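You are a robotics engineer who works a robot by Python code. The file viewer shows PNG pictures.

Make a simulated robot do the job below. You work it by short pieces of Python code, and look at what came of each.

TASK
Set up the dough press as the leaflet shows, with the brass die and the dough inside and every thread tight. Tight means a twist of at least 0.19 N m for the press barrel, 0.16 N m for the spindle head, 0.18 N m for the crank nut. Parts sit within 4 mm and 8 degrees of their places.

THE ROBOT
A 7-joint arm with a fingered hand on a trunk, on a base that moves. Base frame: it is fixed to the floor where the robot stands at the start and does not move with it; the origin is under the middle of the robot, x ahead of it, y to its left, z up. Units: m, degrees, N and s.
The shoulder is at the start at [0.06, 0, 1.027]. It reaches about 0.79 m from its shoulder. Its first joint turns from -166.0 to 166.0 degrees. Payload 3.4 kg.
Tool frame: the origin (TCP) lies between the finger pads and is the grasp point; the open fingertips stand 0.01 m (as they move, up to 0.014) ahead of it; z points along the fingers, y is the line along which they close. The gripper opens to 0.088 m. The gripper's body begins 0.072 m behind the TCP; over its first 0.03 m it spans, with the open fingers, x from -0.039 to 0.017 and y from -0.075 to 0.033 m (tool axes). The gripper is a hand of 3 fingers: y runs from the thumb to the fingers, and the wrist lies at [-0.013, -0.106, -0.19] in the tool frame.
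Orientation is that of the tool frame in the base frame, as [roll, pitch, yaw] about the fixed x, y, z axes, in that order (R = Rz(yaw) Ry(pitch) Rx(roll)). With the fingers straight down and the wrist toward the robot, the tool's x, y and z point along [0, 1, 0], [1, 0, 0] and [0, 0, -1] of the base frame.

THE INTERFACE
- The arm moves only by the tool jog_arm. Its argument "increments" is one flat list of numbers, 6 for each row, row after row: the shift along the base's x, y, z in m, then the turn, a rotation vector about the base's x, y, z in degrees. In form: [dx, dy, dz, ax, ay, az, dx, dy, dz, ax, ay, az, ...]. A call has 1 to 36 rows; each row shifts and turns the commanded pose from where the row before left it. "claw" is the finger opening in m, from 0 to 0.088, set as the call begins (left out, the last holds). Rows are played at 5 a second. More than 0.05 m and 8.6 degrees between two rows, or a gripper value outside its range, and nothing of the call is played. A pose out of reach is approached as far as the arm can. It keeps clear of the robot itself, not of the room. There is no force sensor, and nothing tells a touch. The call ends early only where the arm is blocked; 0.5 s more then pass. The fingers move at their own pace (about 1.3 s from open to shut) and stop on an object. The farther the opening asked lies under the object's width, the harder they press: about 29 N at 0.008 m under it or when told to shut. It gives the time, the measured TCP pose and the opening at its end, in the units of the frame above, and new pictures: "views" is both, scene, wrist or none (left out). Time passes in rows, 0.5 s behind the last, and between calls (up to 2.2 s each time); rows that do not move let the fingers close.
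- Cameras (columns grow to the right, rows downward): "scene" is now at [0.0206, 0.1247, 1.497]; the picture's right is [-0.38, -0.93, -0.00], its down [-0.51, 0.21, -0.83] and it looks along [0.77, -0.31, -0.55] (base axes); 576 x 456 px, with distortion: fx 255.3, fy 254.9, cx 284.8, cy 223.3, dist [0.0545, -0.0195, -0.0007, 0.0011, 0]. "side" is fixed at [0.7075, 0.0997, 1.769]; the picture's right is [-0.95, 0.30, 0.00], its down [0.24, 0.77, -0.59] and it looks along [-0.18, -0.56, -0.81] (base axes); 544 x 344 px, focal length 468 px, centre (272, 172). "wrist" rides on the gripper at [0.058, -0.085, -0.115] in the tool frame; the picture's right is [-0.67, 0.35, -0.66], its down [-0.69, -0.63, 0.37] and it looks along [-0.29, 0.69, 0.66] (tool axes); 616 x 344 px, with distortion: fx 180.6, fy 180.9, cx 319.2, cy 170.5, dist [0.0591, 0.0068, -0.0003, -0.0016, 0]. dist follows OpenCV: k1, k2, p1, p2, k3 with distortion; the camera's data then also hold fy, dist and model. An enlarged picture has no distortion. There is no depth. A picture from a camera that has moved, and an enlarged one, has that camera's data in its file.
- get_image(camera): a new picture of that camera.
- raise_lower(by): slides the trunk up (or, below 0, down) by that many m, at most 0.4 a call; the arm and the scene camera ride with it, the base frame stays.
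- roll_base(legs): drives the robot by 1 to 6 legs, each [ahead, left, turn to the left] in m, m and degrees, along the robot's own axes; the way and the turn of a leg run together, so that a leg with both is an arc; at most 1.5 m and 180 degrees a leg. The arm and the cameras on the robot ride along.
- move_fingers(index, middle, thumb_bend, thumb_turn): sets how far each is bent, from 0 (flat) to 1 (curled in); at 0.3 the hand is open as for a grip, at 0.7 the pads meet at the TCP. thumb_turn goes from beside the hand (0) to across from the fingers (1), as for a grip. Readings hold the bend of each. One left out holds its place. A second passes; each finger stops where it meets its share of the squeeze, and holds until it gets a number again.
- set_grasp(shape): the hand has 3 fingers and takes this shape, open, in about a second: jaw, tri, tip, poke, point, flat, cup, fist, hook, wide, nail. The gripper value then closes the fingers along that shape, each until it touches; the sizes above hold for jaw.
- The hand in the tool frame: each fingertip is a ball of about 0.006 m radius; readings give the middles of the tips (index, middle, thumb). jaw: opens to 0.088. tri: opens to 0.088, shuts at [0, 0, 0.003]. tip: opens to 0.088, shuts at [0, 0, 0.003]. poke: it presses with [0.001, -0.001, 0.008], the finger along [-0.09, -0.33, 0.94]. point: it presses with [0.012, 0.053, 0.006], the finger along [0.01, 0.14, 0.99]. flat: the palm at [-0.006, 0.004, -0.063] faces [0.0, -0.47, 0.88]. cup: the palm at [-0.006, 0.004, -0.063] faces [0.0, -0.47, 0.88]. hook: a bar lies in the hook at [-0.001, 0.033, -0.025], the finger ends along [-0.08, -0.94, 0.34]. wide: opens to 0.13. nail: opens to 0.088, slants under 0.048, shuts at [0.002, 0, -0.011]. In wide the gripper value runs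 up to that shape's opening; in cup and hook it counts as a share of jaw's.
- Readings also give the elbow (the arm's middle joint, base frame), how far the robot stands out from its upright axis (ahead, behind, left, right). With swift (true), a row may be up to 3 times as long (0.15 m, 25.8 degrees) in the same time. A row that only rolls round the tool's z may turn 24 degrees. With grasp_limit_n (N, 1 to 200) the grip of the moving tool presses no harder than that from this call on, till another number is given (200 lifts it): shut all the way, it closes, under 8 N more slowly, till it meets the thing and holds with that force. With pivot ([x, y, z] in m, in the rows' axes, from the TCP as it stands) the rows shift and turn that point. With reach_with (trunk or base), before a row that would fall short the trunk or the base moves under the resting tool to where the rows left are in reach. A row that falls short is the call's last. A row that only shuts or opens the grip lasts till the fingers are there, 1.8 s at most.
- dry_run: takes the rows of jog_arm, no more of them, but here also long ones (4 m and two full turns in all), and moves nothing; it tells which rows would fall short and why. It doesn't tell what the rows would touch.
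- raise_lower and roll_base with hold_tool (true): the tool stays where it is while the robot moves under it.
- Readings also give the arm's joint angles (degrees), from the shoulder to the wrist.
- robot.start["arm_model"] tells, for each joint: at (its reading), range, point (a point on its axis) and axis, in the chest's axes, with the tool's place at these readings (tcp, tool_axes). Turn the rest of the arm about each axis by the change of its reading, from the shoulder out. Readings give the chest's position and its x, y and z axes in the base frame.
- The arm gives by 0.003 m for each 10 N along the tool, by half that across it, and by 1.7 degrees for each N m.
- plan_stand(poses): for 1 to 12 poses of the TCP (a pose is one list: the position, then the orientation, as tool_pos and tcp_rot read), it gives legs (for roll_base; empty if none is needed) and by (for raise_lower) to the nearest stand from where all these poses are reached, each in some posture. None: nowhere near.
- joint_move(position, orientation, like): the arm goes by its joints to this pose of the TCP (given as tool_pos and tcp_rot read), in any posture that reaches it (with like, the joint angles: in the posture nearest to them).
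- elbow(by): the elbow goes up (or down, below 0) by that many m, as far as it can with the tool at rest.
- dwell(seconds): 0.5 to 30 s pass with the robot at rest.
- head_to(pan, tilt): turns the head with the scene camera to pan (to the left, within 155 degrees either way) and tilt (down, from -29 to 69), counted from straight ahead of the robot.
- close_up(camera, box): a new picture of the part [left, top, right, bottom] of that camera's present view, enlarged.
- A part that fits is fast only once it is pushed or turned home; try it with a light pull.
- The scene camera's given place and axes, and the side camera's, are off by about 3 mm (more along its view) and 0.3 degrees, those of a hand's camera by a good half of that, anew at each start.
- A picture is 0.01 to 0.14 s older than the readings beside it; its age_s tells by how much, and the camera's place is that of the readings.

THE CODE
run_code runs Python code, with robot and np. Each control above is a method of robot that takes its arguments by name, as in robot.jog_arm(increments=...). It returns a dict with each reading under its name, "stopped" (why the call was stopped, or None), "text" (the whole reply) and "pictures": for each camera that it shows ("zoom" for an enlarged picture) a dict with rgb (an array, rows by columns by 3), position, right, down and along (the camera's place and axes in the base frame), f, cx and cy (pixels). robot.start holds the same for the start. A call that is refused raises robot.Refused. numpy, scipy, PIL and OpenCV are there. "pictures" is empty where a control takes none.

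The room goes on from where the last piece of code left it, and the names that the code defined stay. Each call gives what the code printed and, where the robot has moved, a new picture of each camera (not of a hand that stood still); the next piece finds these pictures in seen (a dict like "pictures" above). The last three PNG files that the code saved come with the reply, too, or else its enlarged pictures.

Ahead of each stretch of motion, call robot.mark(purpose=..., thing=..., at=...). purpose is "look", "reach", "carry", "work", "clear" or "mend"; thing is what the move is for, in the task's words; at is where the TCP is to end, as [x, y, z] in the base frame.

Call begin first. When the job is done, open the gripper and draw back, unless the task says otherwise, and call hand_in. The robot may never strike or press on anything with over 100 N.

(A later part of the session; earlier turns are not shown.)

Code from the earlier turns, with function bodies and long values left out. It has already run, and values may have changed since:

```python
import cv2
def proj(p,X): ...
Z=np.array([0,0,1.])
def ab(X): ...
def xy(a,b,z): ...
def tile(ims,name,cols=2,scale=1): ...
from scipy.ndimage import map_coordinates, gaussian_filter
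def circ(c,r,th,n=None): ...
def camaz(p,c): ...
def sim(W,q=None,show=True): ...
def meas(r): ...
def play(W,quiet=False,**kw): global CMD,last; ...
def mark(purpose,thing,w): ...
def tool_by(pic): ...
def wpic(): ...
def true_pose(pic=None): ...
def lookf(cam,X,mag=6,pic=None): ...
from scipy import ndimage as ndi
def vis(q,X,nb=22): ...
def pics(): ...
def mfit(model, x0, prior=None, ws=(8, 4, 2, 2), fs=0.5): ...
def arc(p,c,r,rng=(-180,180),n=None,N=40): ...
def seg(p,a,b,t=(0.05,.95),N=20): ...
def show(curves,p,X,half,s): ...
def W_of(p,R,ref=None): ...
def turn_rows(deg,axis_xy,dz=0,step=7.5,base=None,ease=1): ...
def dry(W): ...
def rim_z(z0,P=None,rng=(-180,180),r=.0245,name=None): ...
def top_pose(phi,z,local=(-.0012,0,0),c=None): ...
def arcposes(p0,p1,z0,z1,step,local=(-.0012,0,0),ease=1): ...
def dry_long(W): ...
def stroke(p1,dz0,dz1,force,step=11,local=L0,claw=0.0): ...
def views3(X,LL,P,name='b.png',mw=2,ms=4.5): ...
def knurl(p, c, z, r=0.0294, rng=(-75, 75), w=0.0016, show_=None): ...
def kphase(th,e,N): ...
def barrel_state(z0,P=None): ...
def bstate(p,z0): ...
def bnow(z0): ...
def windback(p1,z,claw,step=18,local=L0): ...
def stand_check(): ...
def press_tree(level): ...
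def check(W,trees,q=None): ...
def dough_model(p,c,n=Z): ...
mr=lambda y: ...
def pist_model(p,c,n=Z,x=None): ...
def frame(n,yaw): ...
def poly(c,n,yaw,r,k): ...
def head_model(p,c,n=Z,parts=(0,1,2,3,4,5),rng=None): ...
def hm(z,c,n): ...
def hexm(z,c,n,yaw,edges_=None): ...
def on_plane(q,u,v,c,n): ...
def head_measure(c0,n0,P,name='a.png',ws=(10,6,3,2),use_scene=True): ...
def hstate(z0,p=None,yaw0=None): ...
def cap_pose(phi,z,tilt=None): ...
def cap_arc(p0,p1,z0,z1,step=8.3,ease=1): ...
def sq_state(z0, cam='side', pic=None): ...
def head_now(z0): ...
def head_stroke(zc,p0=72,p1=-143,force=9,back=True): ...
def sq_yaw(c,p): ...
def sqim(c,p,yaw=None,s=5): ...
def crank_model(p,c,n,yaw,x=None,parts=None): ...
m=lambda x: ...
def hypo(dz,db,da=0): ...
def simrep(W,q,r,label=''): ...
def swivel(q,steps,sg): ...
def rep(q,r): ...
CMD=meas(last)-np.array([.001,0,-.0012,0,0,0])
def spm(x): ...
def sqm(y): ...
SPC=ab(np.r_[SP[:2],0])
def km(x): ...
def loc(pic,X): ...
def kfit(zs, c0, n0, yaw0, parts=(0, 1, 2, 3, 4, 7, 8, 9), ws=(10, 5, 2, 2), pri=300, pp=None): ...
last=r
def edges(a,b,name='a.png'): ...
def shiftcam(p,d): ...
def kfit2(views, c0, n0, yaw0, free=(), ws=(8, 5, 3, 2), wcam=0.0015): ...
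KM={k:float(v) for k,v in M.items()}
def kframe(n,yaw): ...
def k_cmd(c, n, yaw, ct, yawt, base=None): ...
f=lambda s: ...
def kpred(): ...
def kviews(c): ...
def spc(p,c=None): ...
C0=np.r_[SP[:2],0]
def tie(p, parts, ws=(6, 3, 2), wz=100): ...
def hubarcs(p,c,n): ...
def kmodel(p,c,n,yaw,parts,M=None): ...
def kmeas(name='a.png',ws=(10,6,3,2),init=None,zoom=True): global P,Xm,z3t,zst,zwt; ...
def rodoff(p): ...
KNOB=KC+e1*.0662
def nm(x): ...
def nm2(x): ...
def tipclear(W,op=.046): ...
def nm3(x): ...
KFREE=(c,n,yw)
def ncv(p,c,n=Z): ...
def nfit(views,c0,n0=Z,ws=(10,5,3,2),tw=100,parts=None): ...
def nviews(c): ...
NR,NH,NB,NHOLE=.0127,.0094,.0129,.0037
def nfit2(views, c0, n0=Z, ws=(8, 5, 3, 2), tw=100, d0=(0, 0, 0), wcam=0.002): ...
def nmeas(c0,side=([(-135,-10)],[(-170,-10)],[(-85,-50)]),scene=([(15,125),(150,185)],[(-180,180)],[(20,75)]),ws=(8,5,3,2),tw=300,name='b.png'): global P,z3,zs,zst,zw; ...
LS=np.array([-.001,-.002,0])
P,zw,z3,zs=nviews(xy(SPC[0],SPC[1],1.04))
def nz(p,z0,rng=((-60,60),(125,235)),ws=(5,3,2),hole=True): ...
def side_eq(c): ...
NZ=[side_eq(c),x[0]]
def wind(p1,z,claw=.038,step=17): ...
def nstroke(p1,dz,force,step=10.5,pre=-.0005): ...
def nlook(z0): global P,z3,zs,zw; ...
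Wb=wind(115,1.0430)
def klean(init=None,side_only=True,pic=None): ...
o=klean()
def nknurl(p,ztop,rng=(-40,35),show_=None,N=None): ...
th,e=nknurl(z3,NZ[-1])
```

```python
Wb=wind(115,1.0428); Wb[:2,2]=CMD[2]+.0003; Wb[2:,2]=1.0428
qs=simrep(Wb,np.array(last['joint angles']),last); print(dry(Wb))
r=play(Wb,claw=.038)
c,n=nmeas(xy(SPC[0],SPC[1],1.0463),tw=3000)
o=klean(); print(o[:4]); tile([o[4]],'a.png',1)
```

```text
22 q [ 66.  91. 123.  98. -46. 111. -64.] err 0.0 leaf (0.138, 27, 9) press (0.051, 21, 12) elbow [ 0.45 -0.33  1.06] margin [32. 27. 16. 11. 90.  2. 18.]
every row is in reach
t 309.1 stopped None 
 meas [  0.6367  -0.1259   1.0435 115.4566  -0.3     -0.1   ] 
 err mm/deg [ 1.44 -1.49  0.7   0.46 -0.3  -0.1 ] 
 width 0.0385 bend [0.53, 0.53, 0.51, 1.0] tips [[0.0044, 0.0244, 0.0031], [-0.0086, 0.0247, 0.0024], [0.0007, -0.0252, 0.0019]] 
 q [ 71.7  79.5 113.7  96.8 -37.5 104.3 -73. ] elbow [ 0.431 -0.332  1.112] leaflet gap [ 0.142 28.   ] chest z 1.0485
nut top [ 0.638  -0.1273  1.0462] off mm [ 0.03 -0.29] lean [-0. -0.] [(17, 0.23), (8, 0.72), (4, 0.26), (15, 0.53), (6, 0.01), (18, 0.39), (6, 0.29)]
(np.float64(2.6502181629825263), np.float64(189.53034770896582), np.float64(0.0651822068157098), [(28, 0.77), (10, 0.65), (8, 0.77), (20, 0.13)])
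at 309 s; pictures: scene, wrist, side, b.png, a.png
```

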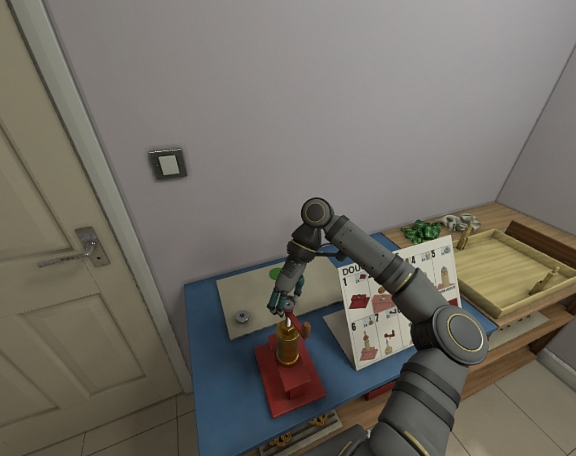

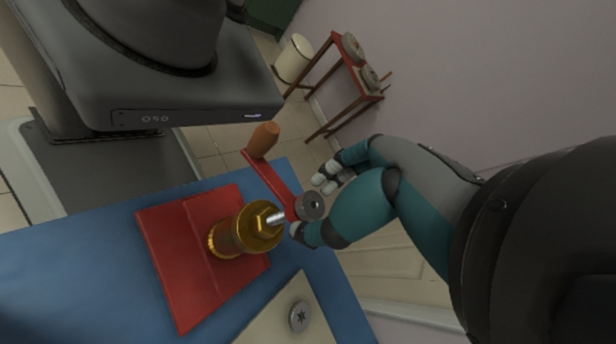

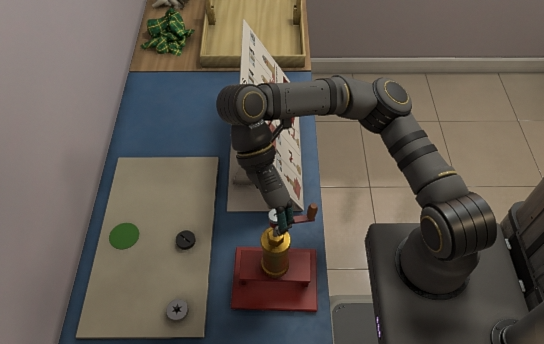

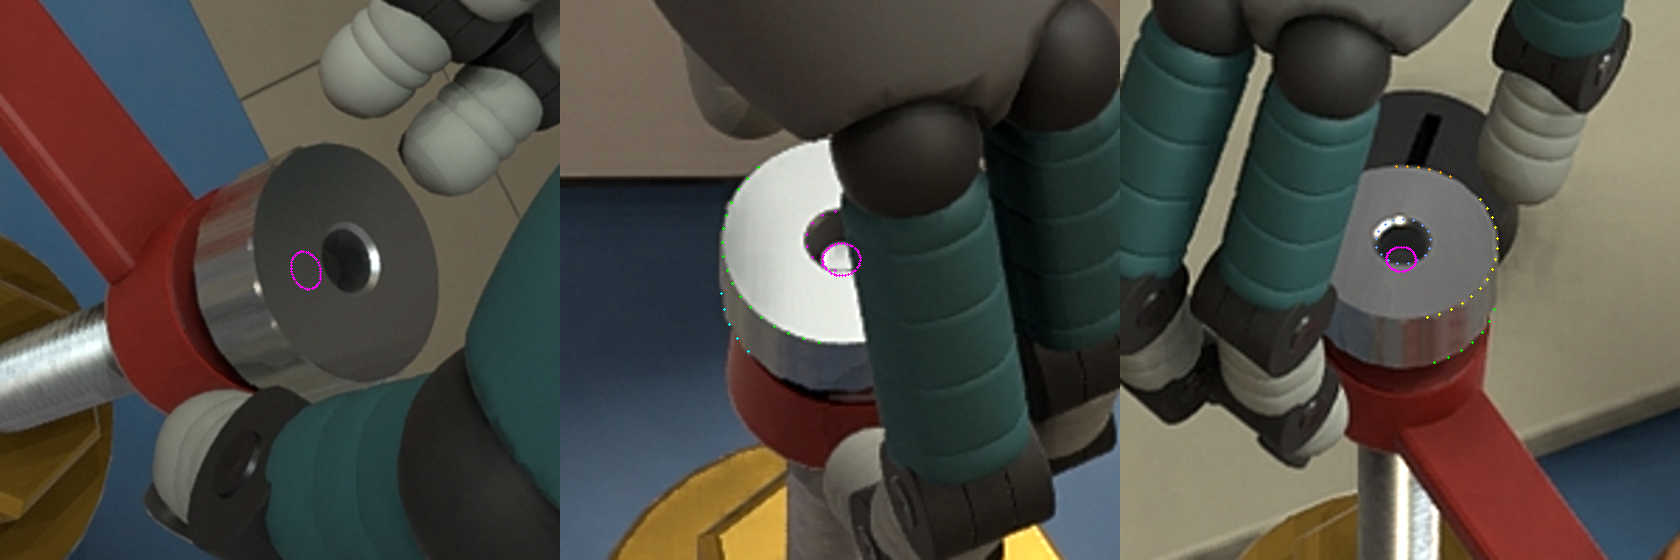

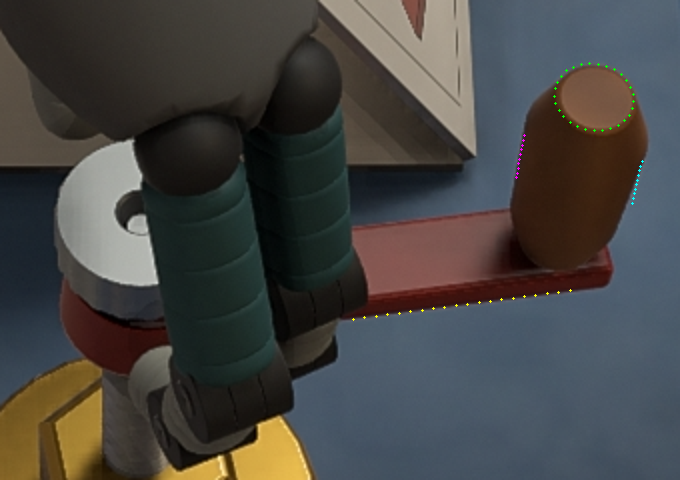

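```python
def wnut(z0,pw=None,mag=6,name=None):
    pw=pw or wpic(); c0=xy(SPC[0],SPC[1],z0); z=lookf('wrist',c0-Z*.003,mag,pw)
    # nut in this picture: upright, slid across the view and along it
    def m(x): c=np.array(x); return [arc(z,c,NR,(-120,35),N=30),arc(z,c,NR,(150,200),N=8),arc(z,c,NHOLE-.0001,(-180,180),N=18)]
    best=None
    for dx in(-.002,0,.002):
        for dy in(-.002,0,.002):
            s=c0+z['right']*dx+z['down']*dy; x,info=mfit(m,s,prior=lambda x:(x-c0)*200,ws=(14,7,3,2)); sc=sum(k/(1+(e if e is not None else 9)) for k,e in info)
            if best is None or sc>best[0]: best=(sc,x,info)
    return z,best[1],best[2],m(best[1])
def unwrap(z,c,rng=(-85,45),nz_=50):
    th=camaz(z,c)+np.arange(rng[0],rng[1],.25); hs=np.linspace(.001,-.0125,nz_*2)
    U=np.array([proj(z,circ(c+Z*h,.0129,th)) for h in hs]); im=np.asarray(z['rgb'],float)
    return th,hs,np.stack([map_coordinates(im[...,k],[U[...,1]-.5,U[...,0]-.5],order=1) for k in range(3)],-1)
z,cw,info,cv=wnut(1.0462); print(ab(cw),info,z['rgb'].shape)
th,hs,I=unwrap(z,cw)
tile([np.clip(cv2.resize(show(cv,z,cw-Z*.003,(190,160),2),(1040,876))*1.5,0,255).astype(np.uint8)],'a.png',1)
tile([np.clip(cv2.resize(I,(1300,300))*2,0,255).astype(np.uint8)],'b.png',1)
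for rr in ((-70,30),):
    t,e=knurl(z,cw,cw[2]-NH-.0002,r=.0129,rng=rr,w=.0008); print([(N,np.round(kphase(t,e,N),2)) for N in range(14,28,1)])
```

```text
[ 0.639  -0.1241  1.0465] [(29, 0.01), (8, 0.01), (9, 1.0)] (346, 616, 3)
[(14, array([1.54, 0.09])), (15, array([13.51,  0.08])), (16, array([0.93, 0.08])), (17, array([11.4,  0.1])), (18, array([1.34, 0.12])), (19, array([11.64,  0.13])), (20, array([3.04, 0.11])), (21, array([12.21,  0.08])), (22, array([3.08, 0.04])), (23, array([9.27, 0.04])), (24, array([1.3 , 0.05])), (25, array([8.22, 0.04])), (26, array([13.8 ,  0.04])), (27, array([6.57, 0.07]))]
at 309 s; pictures: a.png, b.png
```

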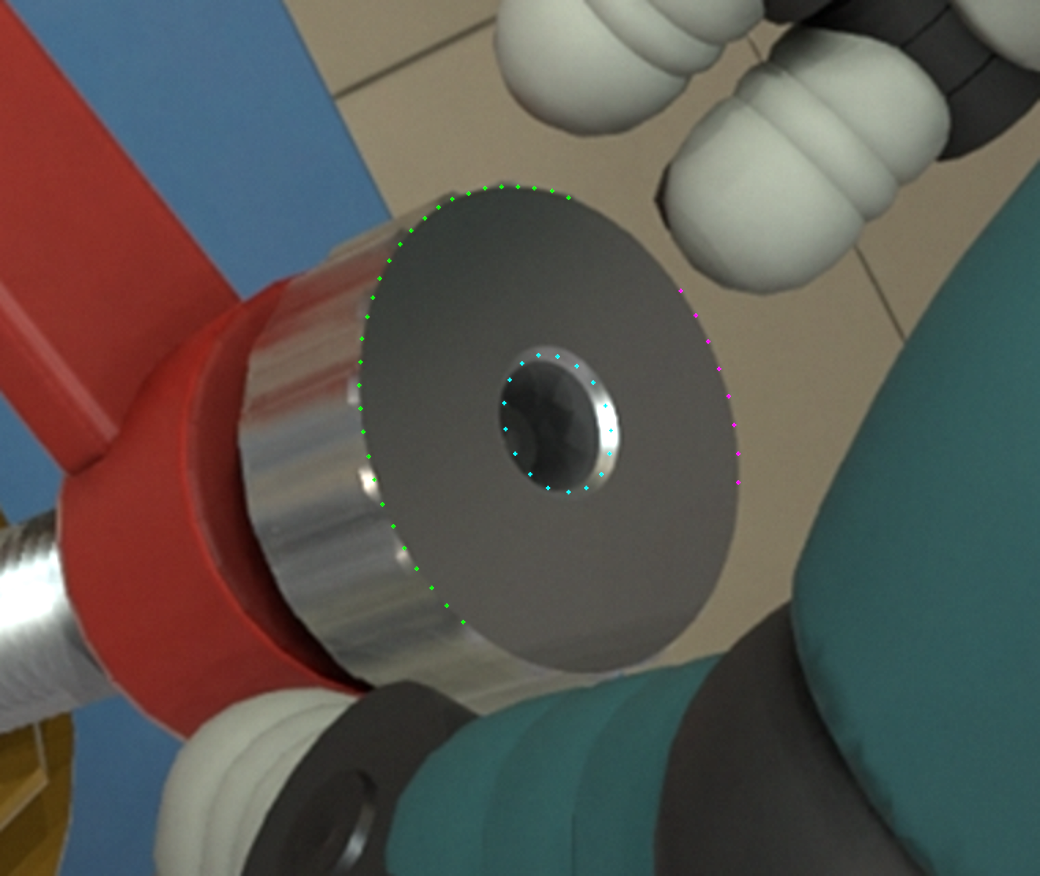

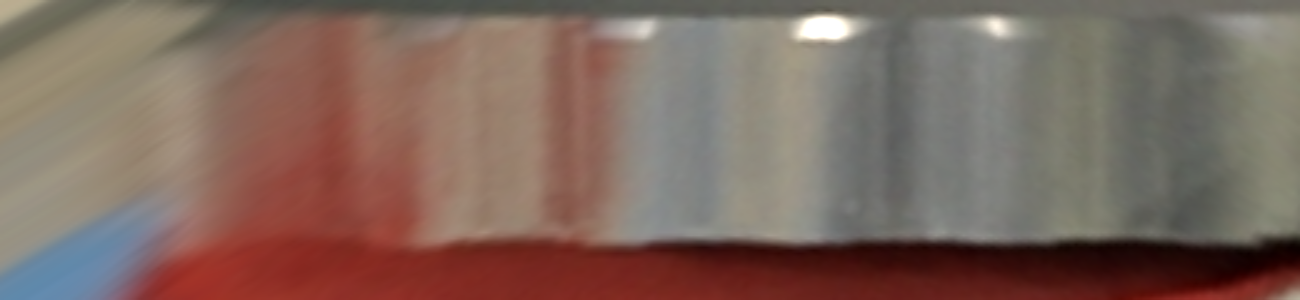

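```python
PH=[]
def nphase(z0,rng=(-48,22),name='a.png'):
    pw=wpic(); z,cw,info,cv=wnut(z0,pw); th,hs,I=unwrap(z,cw); a0=camaz(z,cw)
    g=ndi.gaussian_filter(np.linalg.norm(np.gradient(gaussian_filter(I,(1,2,0)),axis=0),axis=2),(1,2)); k=np.where((hs<-.008)&(hs>-.0112))[0]
    w=g[k]**6; e=(w*hs[k][:,None]).sum(0)/w.sum(0); s=(th-a0>rng[0])&(th-a0<rng[1]); t=th[s]; e=e[s]; u=(t-t.mean())/40
    M=np.c_[np.cos(np.radians(18*t)),np.sin(np.radians(18*t)),np.ones_like(u),u,u*u]; co=np.linalg.lstsq(M,-e,rcond=None)[0]
    ph=(np.degrees(np.arctan2(co[1],co[0]))/18)%20; tp=true_pose(pw); p,R=tool_by(pw)
    PH.append(dict(cmd=CMD[3],ph=ph,rel=(ph-tp[3])%20,tool=tp[3],z=z,pw=pw,r=last))
    print('knurl phase %.1f amp %.2f mm, res %.2f | relative to hand %.1f | hand phi %.2f (cmd %.2f) | nut in tool'%(ph,np.hypot(*co[:2])*1000,np.std(M@co+e)*1000,(ph-tp[3])%20,tp[3],CMD[3]),(R.T@(cw-p)*1000).round(1),info)
    a=np.clip(cv2.resize(show(cv,z,cw-Z*.003,(210,165),2),(840,660))*1.5,0,255).astype(np.uint8); b=np.clip(cv2.resize(I,(840,200))*2,0,255).astype(np.uint8)
    tile([np.vstack([a,b])],name,1)
nphase(1.0462)
mark('work','crank nut',top_pose(-100,1.042,LS))
r=nstroke(45,-.0002,14,pre=-.0002,step=9)
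nphase(1.046)
P=pics(); o=klean(); print(o[:4]); tile([o[4]],'b.png',1)
```

```text
knurl phase 18.9 amp 0.12 mm, res 0.06 | relative to hand 3.5 | hand phi 115.45 (cmd 115.00) | nut in tool [-1.8  0.6 -1.2] [(29, 0.02), (8, 0.04), (9, 1.05)]
12 every row is in reach
t 312.8 stopped None 
 meas [ 0.6385 -0.1236  1.0439 45.3566 -0.1     0.1   ] 
 err mm/deg [ 0.76  0.12  1.5   0.36 -0.1   0.1 ] 
 width 0.0176 bend [0.64, 0.64, 0.6, 1.0] tips [[0.0046, 0.0133, 0.0027], [-0.009, 0.0132, 0.0033], [0.0006, -0.0185, 0.0024]] 
 q [103.7  66.2 119.  124.  -43.3  62.9 -17.9] elbow [ 0.296 -0.331  1.171] leaflet gap [ 0.171 28.   ] chest z 1.0485
knurl phase 4.6 amp 0.14 mm, res 0.31 | relative to hand 19.3 | hand phi 45.33 (cmd 45.00) | nut in tool [-0.8 -1.7 -4. ] [(24, 0.26), (4, 1.12), (13, 0.63)]
(np.float64(1.9639297507508122), np.float64(189.52059601691852), np.float64(0.07741249029117536), [(20, 0.63), (10, 0.5), (8, 0.75), (20, 0.28)])
at 313 s; pictures: scene, wrist, side, a.png, b.png
```

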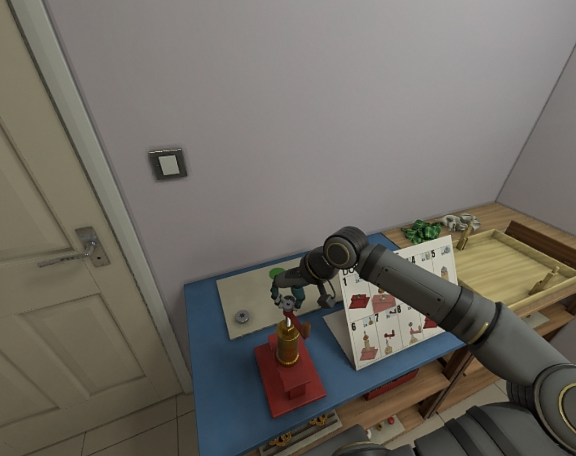

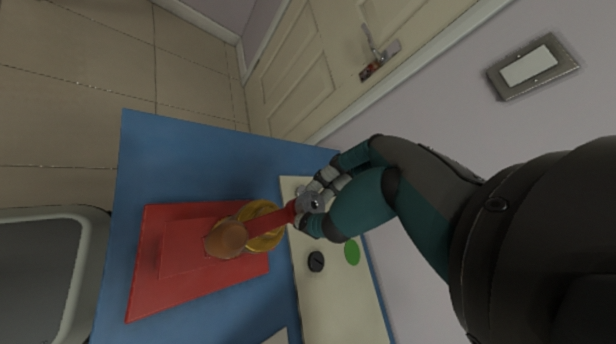

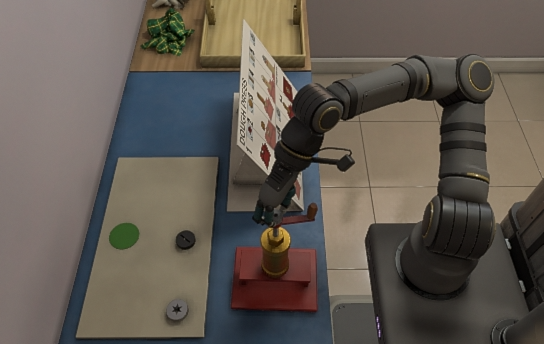

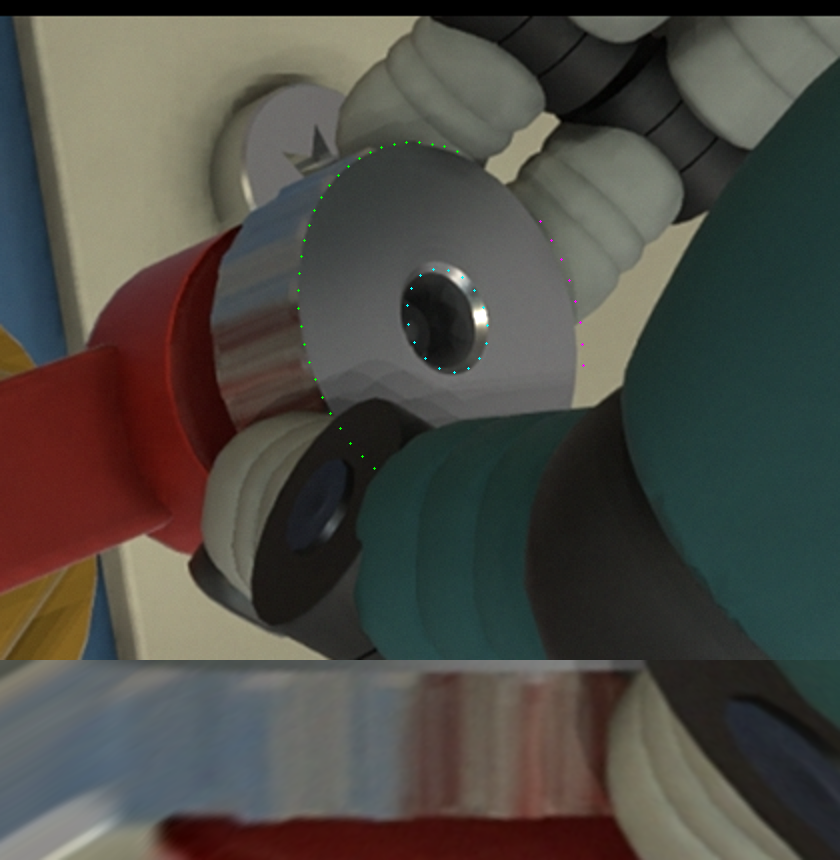

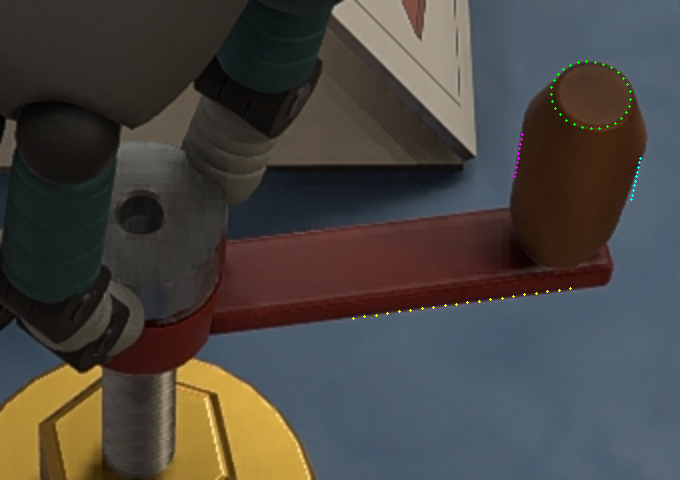

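```python
W=arcposes(45,-178,CMD[2],CMD[2]-.0006,10,LS,ease=0); qs=sim(W,show=False)
sc2=P['scene']
for w,q in zip(W,qs): print(round(w[3]),'knob',vis(q,KNOB+Z*.03,25),'arm end',vis(q,KNOB-Z*.012,25),'nut',vis(q,xy(SPC[0],SPC[1],1.045),21))
```

```text
35 knob [(0.003, 22), (0.021, 26)] arm end [(0.02, 22), (0.037, 26)] nut [(0.021, 22), (0.051, 21)]
26 knob [(-0.007, 22), (0.015, 26)] arm end [(0.011, 22), (0.03, 26)] nut [(0.004, 22), (0.049, 21)]
16 knob [(0.0, 22), (0.009, 26)] arm end [(0.013, 22), (0.024, 26)] nut [(-0.011, 22), (0.046, 21)]
6 knob [(0.017, 22), (0.005, 26)] arm end [(0.025, 22), (0.017, 26)] nut [(-0.01, 22), (0.043, 21)]
-3 knob [(0.021, 26), (0.003, 26)] arm end [(0.039, 26), (0.012, 26)] nut [(0.005, 22), (0.039, 21)]
-13 knob [(0.018, 18), (0.001, 21)] arm end [(0.031, 15), (0.002, 22)] nut [(-0.0, 21), (0.034, 21)]
-23 knob [(0.007, 15), (-0.006, 21)] arm end [(0.021, 14), (-0.005, 22)] nut [(-0.007, 18), (0.029, 21)]
-33 knob [(0.001, 14), (-0.011, 21)] arm end [(0.015, 14), (-0.0, 22)] nut [(-0.008, 18), (0.023, 21)]
-42 knob [(-0.002, 13), (-0.018, 20)] arm end [(0.011, 13), (0.001, 20)] nut [(-0.012, 15), (0.016, 21)]
-52 knob [(-0.003, 12), (-0.024, 20)] arm end [(0.009, 12), (-0.006, 20)] nut [(-0.014, 14), (0.01, 21)]
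-62 knob [(-0.004, 11), (-0.032, 19)] arm end [(0.008, 11), (-0.017, 18)] nut [(-0.015, 13), (0.002, 21)]
-71 knob [(-0.005, 10), (-0.042, 18)] arm end [(0.006, 10), (-0.029, 18)] nut [(-0.014, 12), (-0.005, 21)]
-81 knob [(-0.009, 7), (-0.032, 16)] arm end [(-0.002, 7), (-0.025, 18)] nut [(-0.013, 11), (-0.013, 18)]
-91 knob [(-0.017, 7), (-0.024, 15)] arm end [(-0.007, 7), (-0.016, 16)] nut [(-0.013, 10), (-0.031, 18)]
-100 knob [(-0.015, 7), (-0.024, 15)] arm end [(-0.011, 6), (-0.011, 15)] nut [(-0.023, 7), (-0.038, 18)]
-110 knob [(-0.029, 6), (-0.02, 14)] arm end [(-0.023, 6), (-0.005, 14)] nut [(-0.025, 7), (-0.025, 21)]
-120 knob [(-0.036, 6), (-0.013, 13)] arm end [(-0.025, 6), (0.001, 14)] nut [(-0.025, 6), (-0.021, 21)]
-130 knob [(-0.03, 6), (-0.008, 13)] arm end [(-0.032, 5), (0.006, 13)] nut [(-0.037, 6), (-0.014, 21)]
-139 knob [(-0.036, 5), (-0.004, 12)] arm end [(-0.044, 5), (0.012, 12)] nut [(-0.043, 6), (-0.007, 21)]
-149 knob [(-0.042, 5), (0.003, 11)] arm end [(-0.053, 5), (0.018, 12)] nut [(-0.038, 6), (0.0, 21)]
-159 knob [(-0.043, 5), (0.003, 25)] arm end [(-0.048, 5), (0.016, 25)] nut [(-0.032, 6), (0.008, 21)]
-168 knob [(-0.042, 5), (-0.002, 25)] arm end [(-0.042, 5), (0.009, 25)] nut [(-0.032, 5), (0.014, 21)]
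-178 knob [(-0.04, 5), (-0.004, 25)] arm end [(-0.038, 5), (0.002, 25)] nut [(-0.035, 5), (0.021, 21)]
at 313 s; pictures: none, as the robot has not moved
```

```python
def wnut(z0,pw=None,mag=6,name=None):
    pw=pw or wpic(); c0=xy(SPC[0],SPC[1],z0); z=lookf('wrist',c0-Z*.003,mag,pw); p,R=tool_by(pw); s0=p+R@np.array([-.001,-.0012,-.002])
    def m(x): c=np.array(x); return [arc(z,c,NR,(-110,-2),N=30),arc(z,c,NR,(118,160),N=10),arc(z,c,NHOLE+.0001,(-180,180),N=18)]
    best=None
    for dx in(-.0015,0,.0015):
        for dy in(-.0015,0,.0015):
            s=s0+z['right']*dx+z['down']*dy; x,info=mfit(m,s,prior=lambda x:np.r_[(x-s0)*100,(x-s0)@z['along']*1500],ws=(10,5,3,2)); sc=sum(k/(1+(e if e is not None else 9)) for k,e in info)
            if best is None or sc>best[0]: best=(sc,x,info)
    return z,best[1],best[2],m(best[1])
nphase(1.046,rng=(-50,5))
b=CMD.copy(); W=arcposes(b[3],-85,b[2],b[2]-.0004,9,LS,ease=2); r=play(W)
nphase(1.0457,rng=(-50,5),name='b.png')
```

```text
knurl phase 7.7 amp 0.13 mm, res 0.05 | relative to hand 2.3 | hand phi 45.33 (cmd 45.00) | nut in tool [-1.8 -0.  -1.6] [(27, 0.13), (9, 0.42), (17, 0.98)]
t 316.6 stopped None 
 meas [  0.6405  -0.1271   1.0441 -84.9434   0.      -0.1   ] 
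 err mm/deg [ 2.36  0.6   2.1   0.06  0.   -0.1 ] 
 width 0.0158 bend [0.63, 0.63, 0.6, 1.0] tips [[0.0047, 0.0118, 0.0041], [-0.0098, 0.0124, 0.0048], [-0.0012, -0.0181, 0.0022]] 
 q [105.7  11.8 125.3 117.  -45.1  84.9 116.5] elbow [ 0.338 -0.141  1.309] leaflet gap [ 0.138 27.   ] chest z 1.0479
knurl phase 17.6 amp 0.12 mm, res 0.05 | relative to hand 2.5 | hand phi -84.92 (cmd -85.00) | nut in tool [-2.  -0.2 -1. ] [(29, 0.02), (8, 0.25), (18, 1.02)]
at 317 s; pictures: scene, wrist, side, a.png, b.png
```

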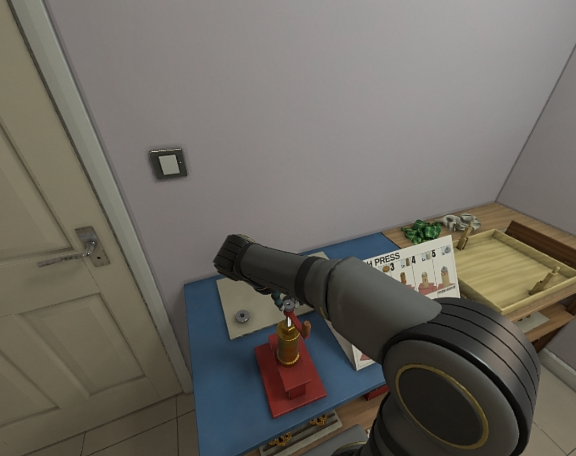

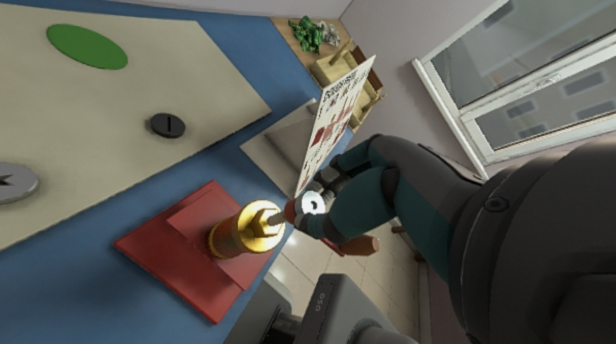

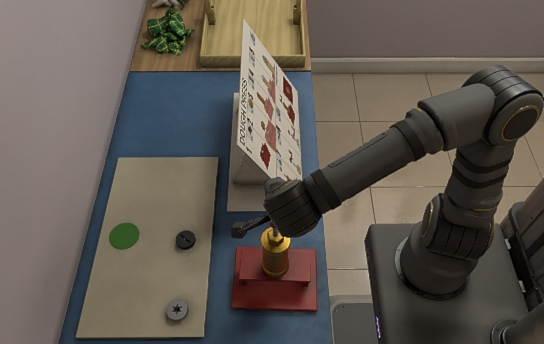

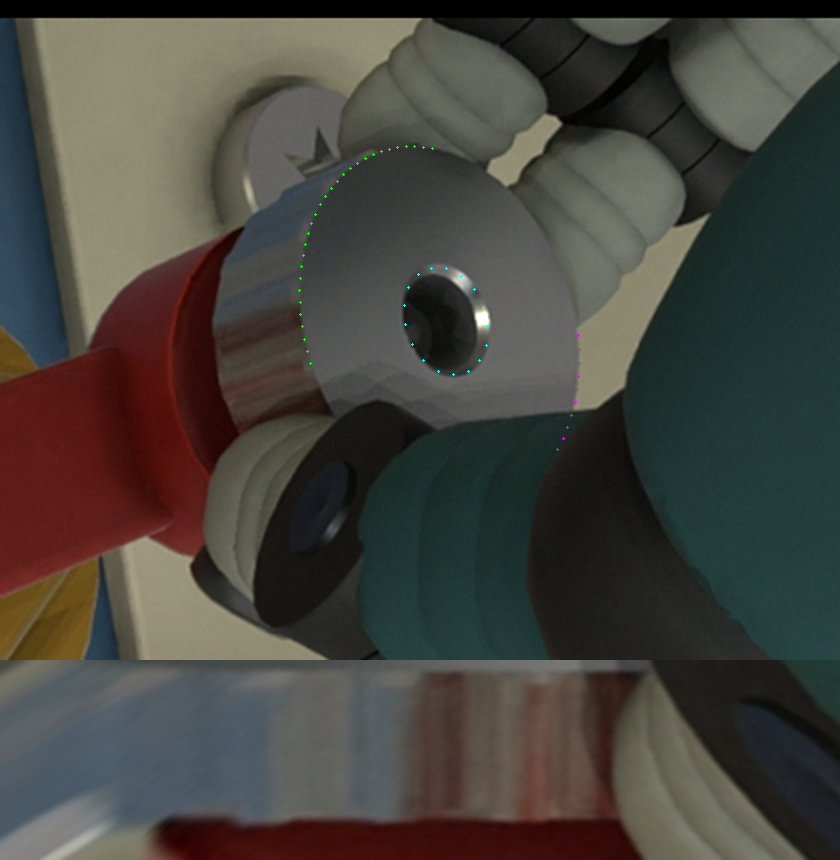

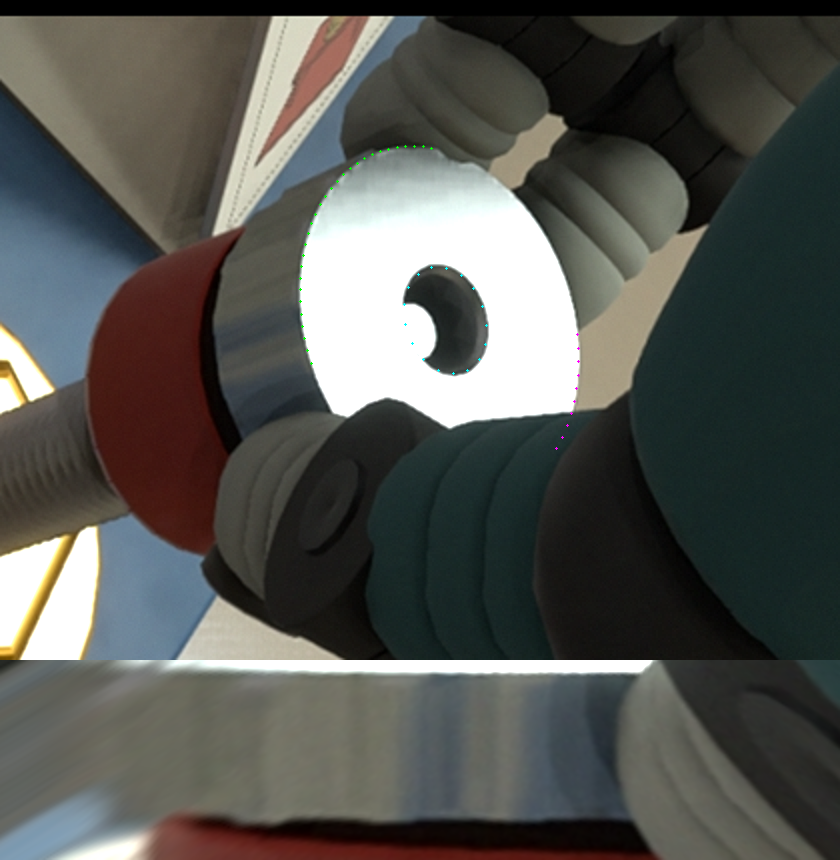

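```python
def nturn(d,step=6,**kw):
    b=CMD.copy(); W=arcposes(b[3],b[3]-d,b[2],b[2]-d/360*.001,step,LS,ease=1); return play(W,**kw)
r=nturn(15)
nphase(1.0457,rng=(-50,5),name='b.png')
```

```text
t 317.8 stopped None 
 meas [  0.6401  -0.1274   1.0442 -99.8434   0.      -0.3   ] 
 err mm/deg [ 2.47  0.5   2.24  0.16  0.   -0.3 ] 
 width 0.0157 bend [0.63, 0.63, 0.6, 1.0] tips [[0.0047, 0.0118, 0.0041], [-0.0098, 0.0124, 0.0048], [-0.0012, -0.0181, 0.0022]] 
 q [105.7   1.3 119.9 111.  -34.6  87.6 121.4] elbow [ 0.352 -0.099  1.306] leaflet gap [ 0.143 27.   ] chest z 1.0479
knurl phase 1.4 amp 0.12 mm, res 0.04 | relative to hand 1.3 | hand phi -99.82 (cmd -100.00) | nut in tool [-2.2 -0.1 -0.7] [(28, 0.39), (6, 0.05), (15, 0.99)]
at 318 s; pictures: scene, wrist, side, b.png
```

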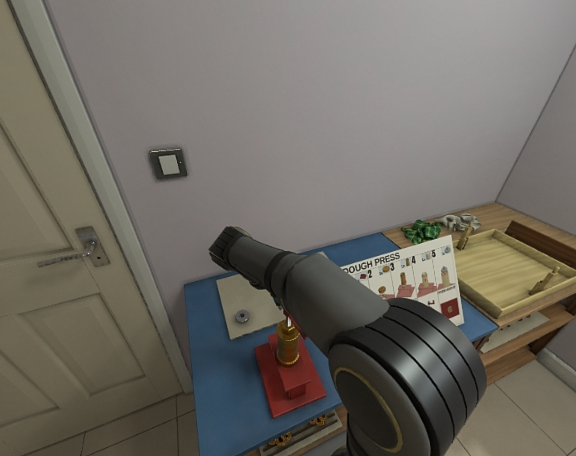

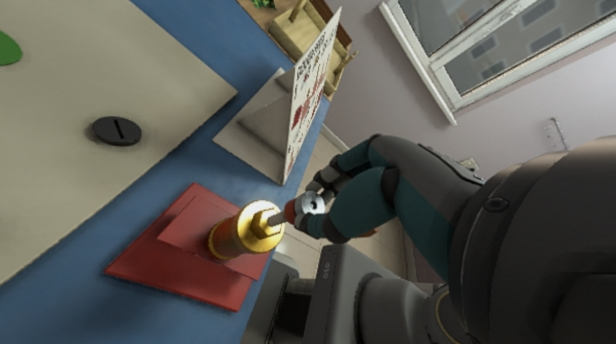

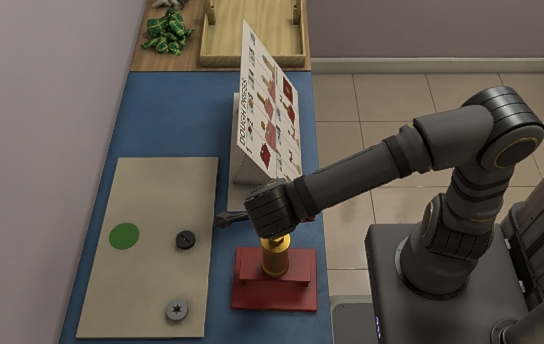

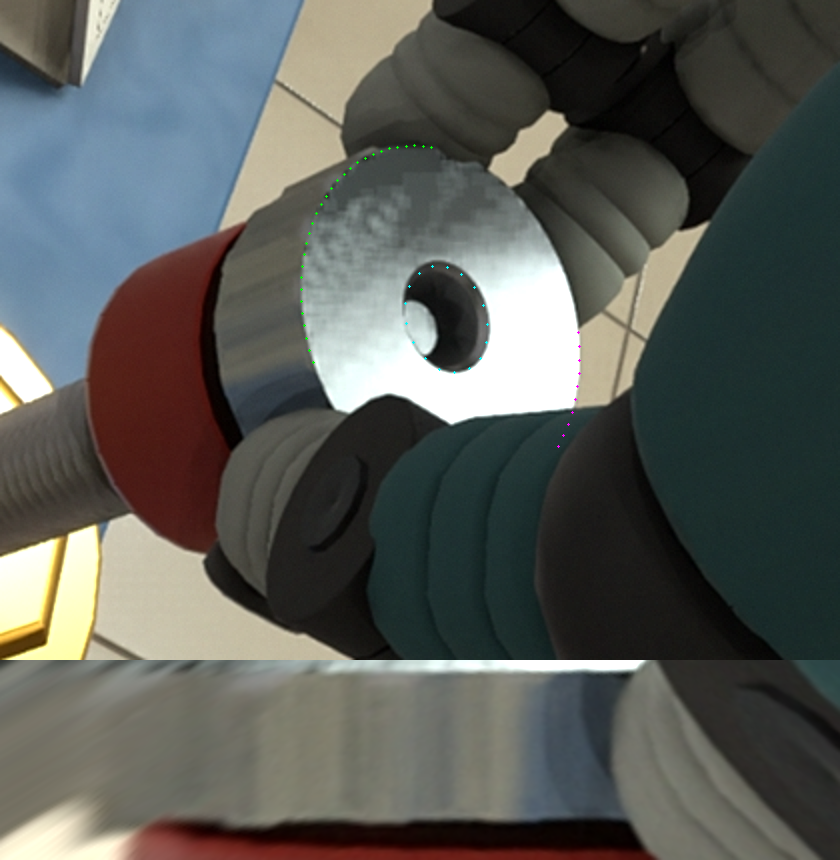

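```python
r=nturn(50,step=9)
nphase(1.0455,rng=(-50,5),name='b.png')
P=pics(); o=klean(); print(o[:4]); z3=lookf('side',xy(SPC[0],SPC[1],1.04),6,P['side']); x,info,cv=nz(z3,1.0459); print(round(x[0],5),info)
tile([o[4]],'a.png',1)
```

```text
t 319.6 stopped None 
 meas [   0.6384   -0.1278    1.0432 -149.6434    0.1       0.1   ] 
 err mm/deg [ 2.66 -0.09  1.38  0.36  0.1   0.1 ] 
 width 0.0158 bend [0.63, 0.63, 0.59, 1.0] tips [[0.0047, 0.0118, 0.0041], [-0.0089, 0.0126, 0.0043], [-0.0002, -0.018, 0.0015]] 
 q [124.6 -25.7 116.1  93.1  -1.  104.1 137.8] elbow [ 0.416 -0.014  1.276] leaflet gap [ 0.177 27.   ] chest z 1.0483
knurl phase 10.6 amp 0.12 mm, res 0.04 | relative to hand 0.2 | hand phi -149.67 (cmd -150.00) | nut in tool [-1.6 -0.4 -1.1] [(27, 0.02), (8, 0.14), (18, 1.05)]
(np.float64(1.4103151928941096), np.float64(189.0295796905794), np.float64(1.33581287902832), [(8, 1.55), (10, 0.12), (10, 1.01), (20, 0.25)])
1.04615 [(18, 0.05), (18, 0.26), (18, 0.48)]
at 320 s; pictures: scene, wrist, side, b.png, a.png
```

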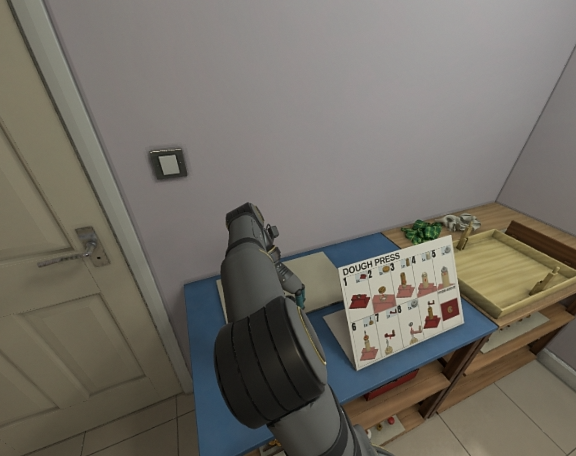

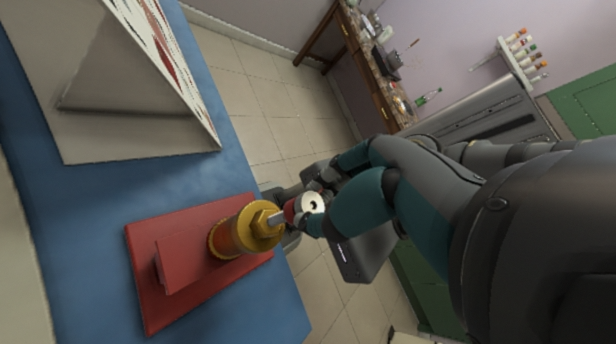

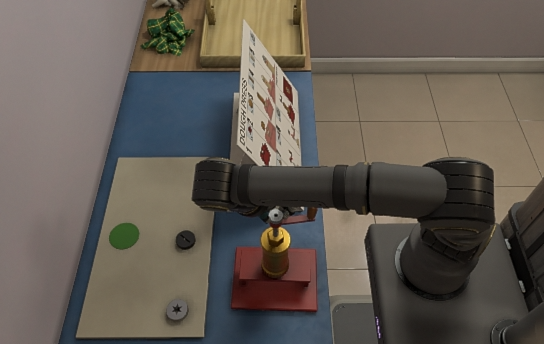

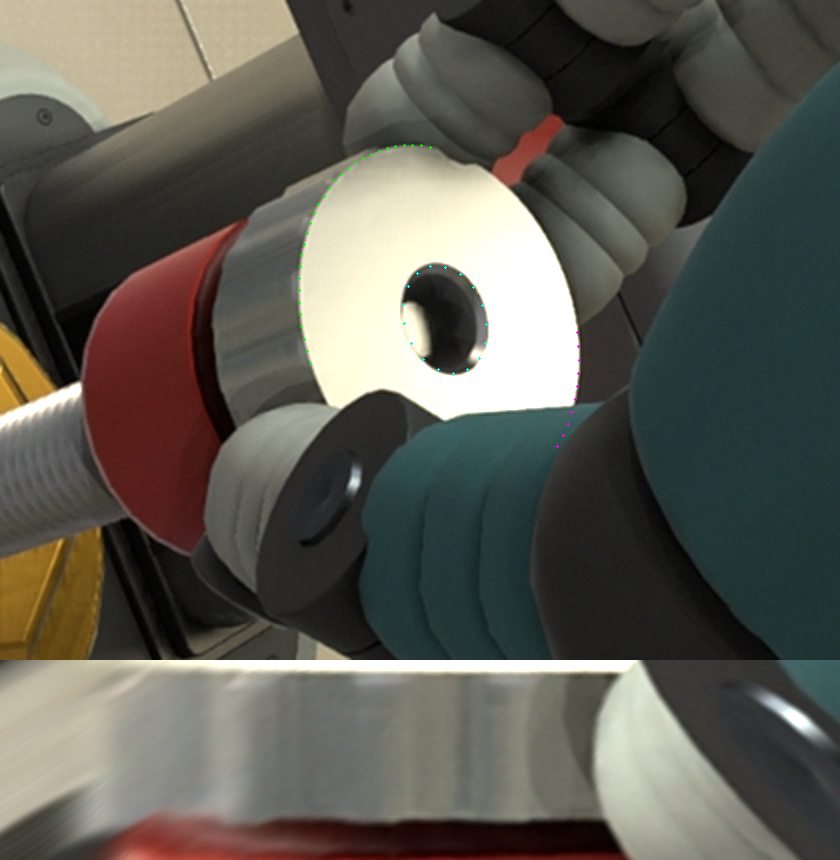

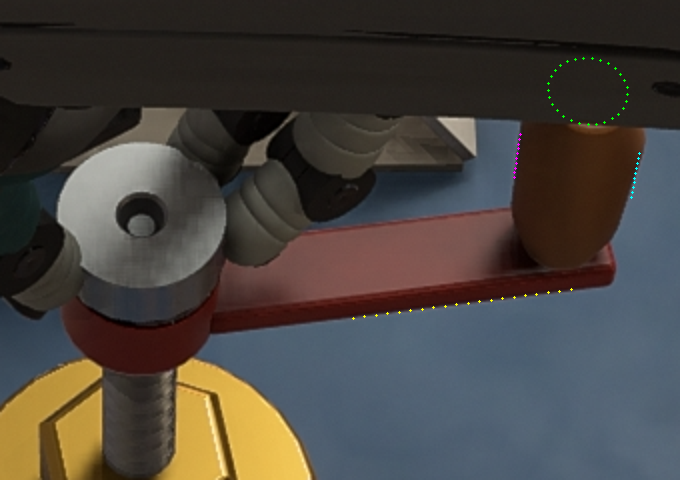

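```python
r=nturn(28,step=9)
nphase(1.0455,rng=(-50,5),name='b.png')
P=pics(); o=klean(); print(o[:4]); z3=lookf('side',xy(SPC[0],SPC[1],1.04),6,P['side']); x,info,cv=nz(z3,1.0459); print(round(x[0],5),info)
tile([o[4]],'a.png',1)
```

```text
t 321.4 stopped None 
 meas [   0.6379   -0.1274    1.0433 -177.5434    0.1       0.1   ] 
 err mm/deg [ 2.86 -0.53  1.56  0.46  0.1   0.1 ] 
 width 0.0158 bend [0.63, 0.63, 0.6, 1.0] tips [[0.0047, 0.0118, 0.0041], [-0.0089, 0.0126, 0.0043], [-0.0002, -0.018, 0.0015]] 
 q [133.1 -32.9 113.1  87.6  14.7 113.4 153.7] elbow [ 0.448 -0.012  1.259] leaflet gap [ 0.162 22.   ] chest z 1.0474
knurl phase 3.0 amp 0.12 mm, res 0.04 | relative to hand 0.6 | hand phi -177.63 (cmd -178.00) | nut in tool [-2.   0.2 -0.5] [(28, 0.07), (7, 0.25), (16, 1.03)]
(np.float64(1.4196681190287528), np.float64(189.3318907753181), np.float64(0.5378826622969102), [(18, 0.3), (10, 0.79), (9, 0.79), (20, 0.26)])
1.04597 [(20, 0.24), (20, 0.26), (18, 0.5)]
at 321 s; pictures: scene, wrist, side, b.png, a.png
```

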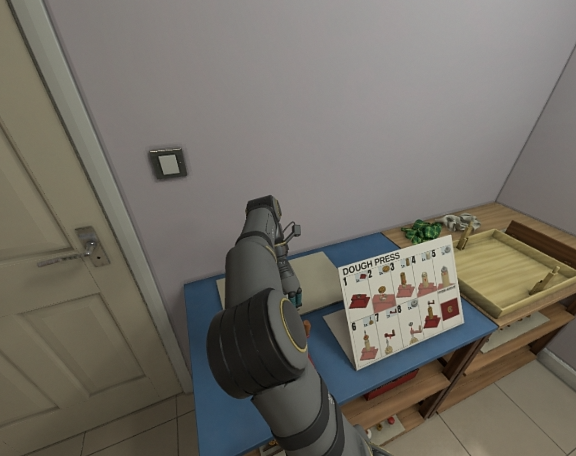

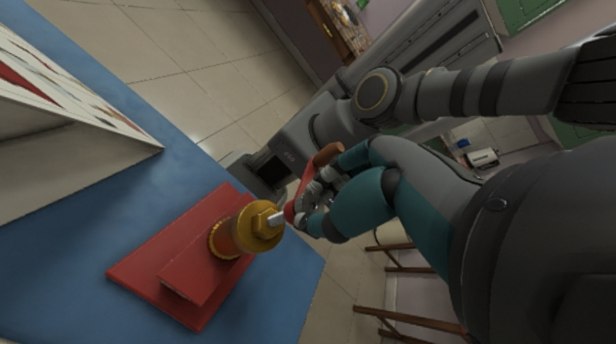

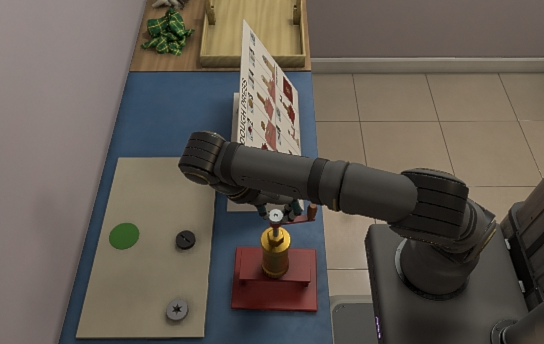

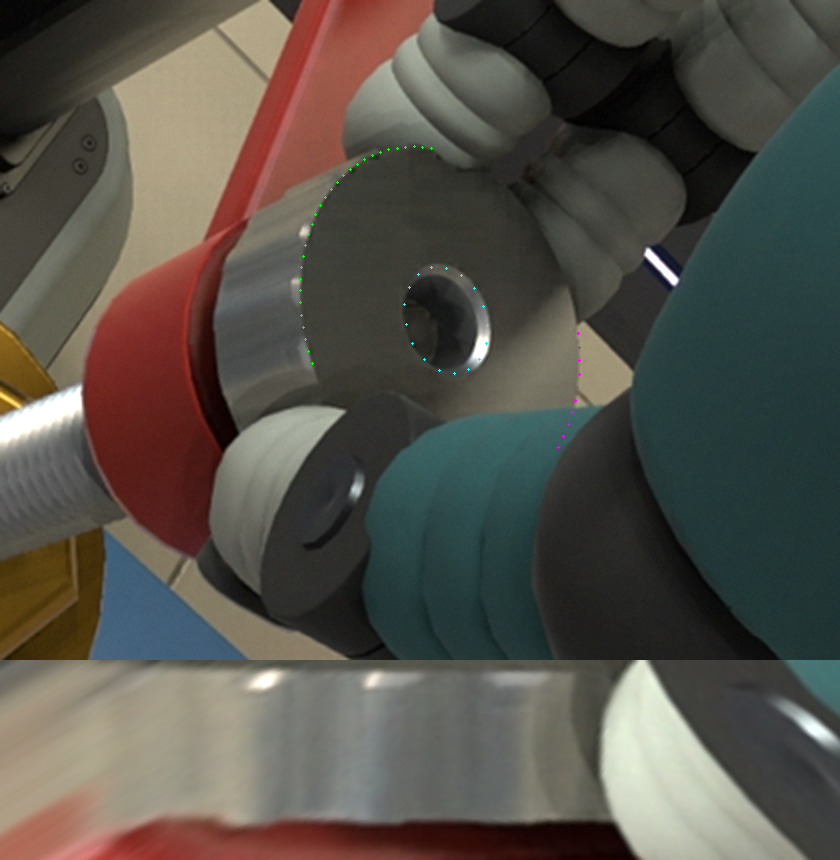

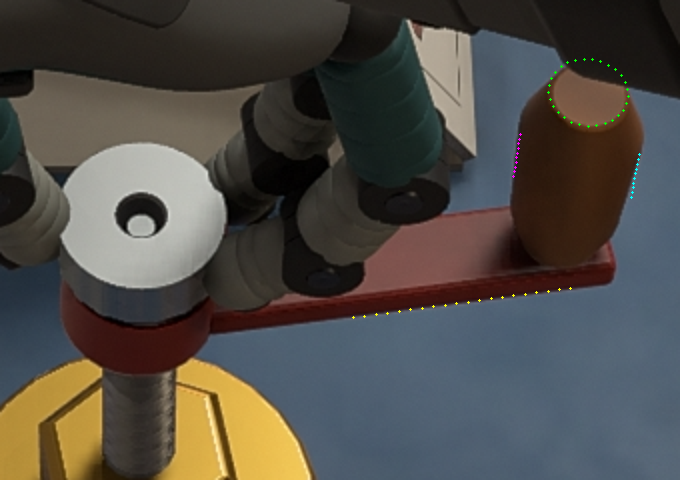

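```python
NZ.append(x[0]); CMD[2]=meas(last)[2]-.0003
Wb=wind(115,1.0420); Wb[:2,2]=CMD[2]; Wb[2:,2]=np.linspace(CMD[2],1.042,len(Wb)-2)
print(dry(Wb))
r=play(Wb,claw=.038)
c,n=nmeas(xy(SPC[0],SPC[1],1.0455),tw=3000)
o=klean(); print(o[:4]); nphase(1.0455,rng=(-50,5))
```

```text
every row is in reach
t 327.8 stopped None 
 meas [  0.6368  -0.1257   1.0422 115.1566  -0.5      0.    ] 
 err mm/deg [ 1.57 -1.24  0.2   0.16 -0.5   0.  ] 
 width 0.0366 bend [0.52, 0.52, 0.54, 1.0] tips [[0.0062, 0.0248, 0.0044], [-0.0093, 0.0243, 0.0039], [0.0003, -0.026, 0.0017]] 
 q [ 72.2  78.9 113.5  97.  -37.  103.8 -73.2] elbow [ 0.429 -0.33   1.109] leaflet gap [ 0.141 28.   ] chest z 1.0473
nut top [ 0.638  -0.1273  1.0454] off mm [ 0.02 -0.3 ] lean [-0. -0.] [(17, 0.23), (8, 0.77), (5, 0.52), (14, 0.48), (6, 0.01), (18, 0.49), (6, 0.14)]
(np.float64(0.8965388427316097), np.float64(189.17296446389702), np.float64(0.17286088302934066), [(28, 0.75), (10, 0.4), (9, 0.88), (20, 0.27)])
knurl phase 4.1 amp 0.13 mm, res 0.06 | relative to hand 8.9 | hand phi 115.15 (cmd 115.00) | nut in tool [-2.2  0.8 -1.9] [(28, 0.01), (10, 0.02), (16, 1.24)]
at 328 s; pictures: scene, wrist, side, b.png, a.png
```

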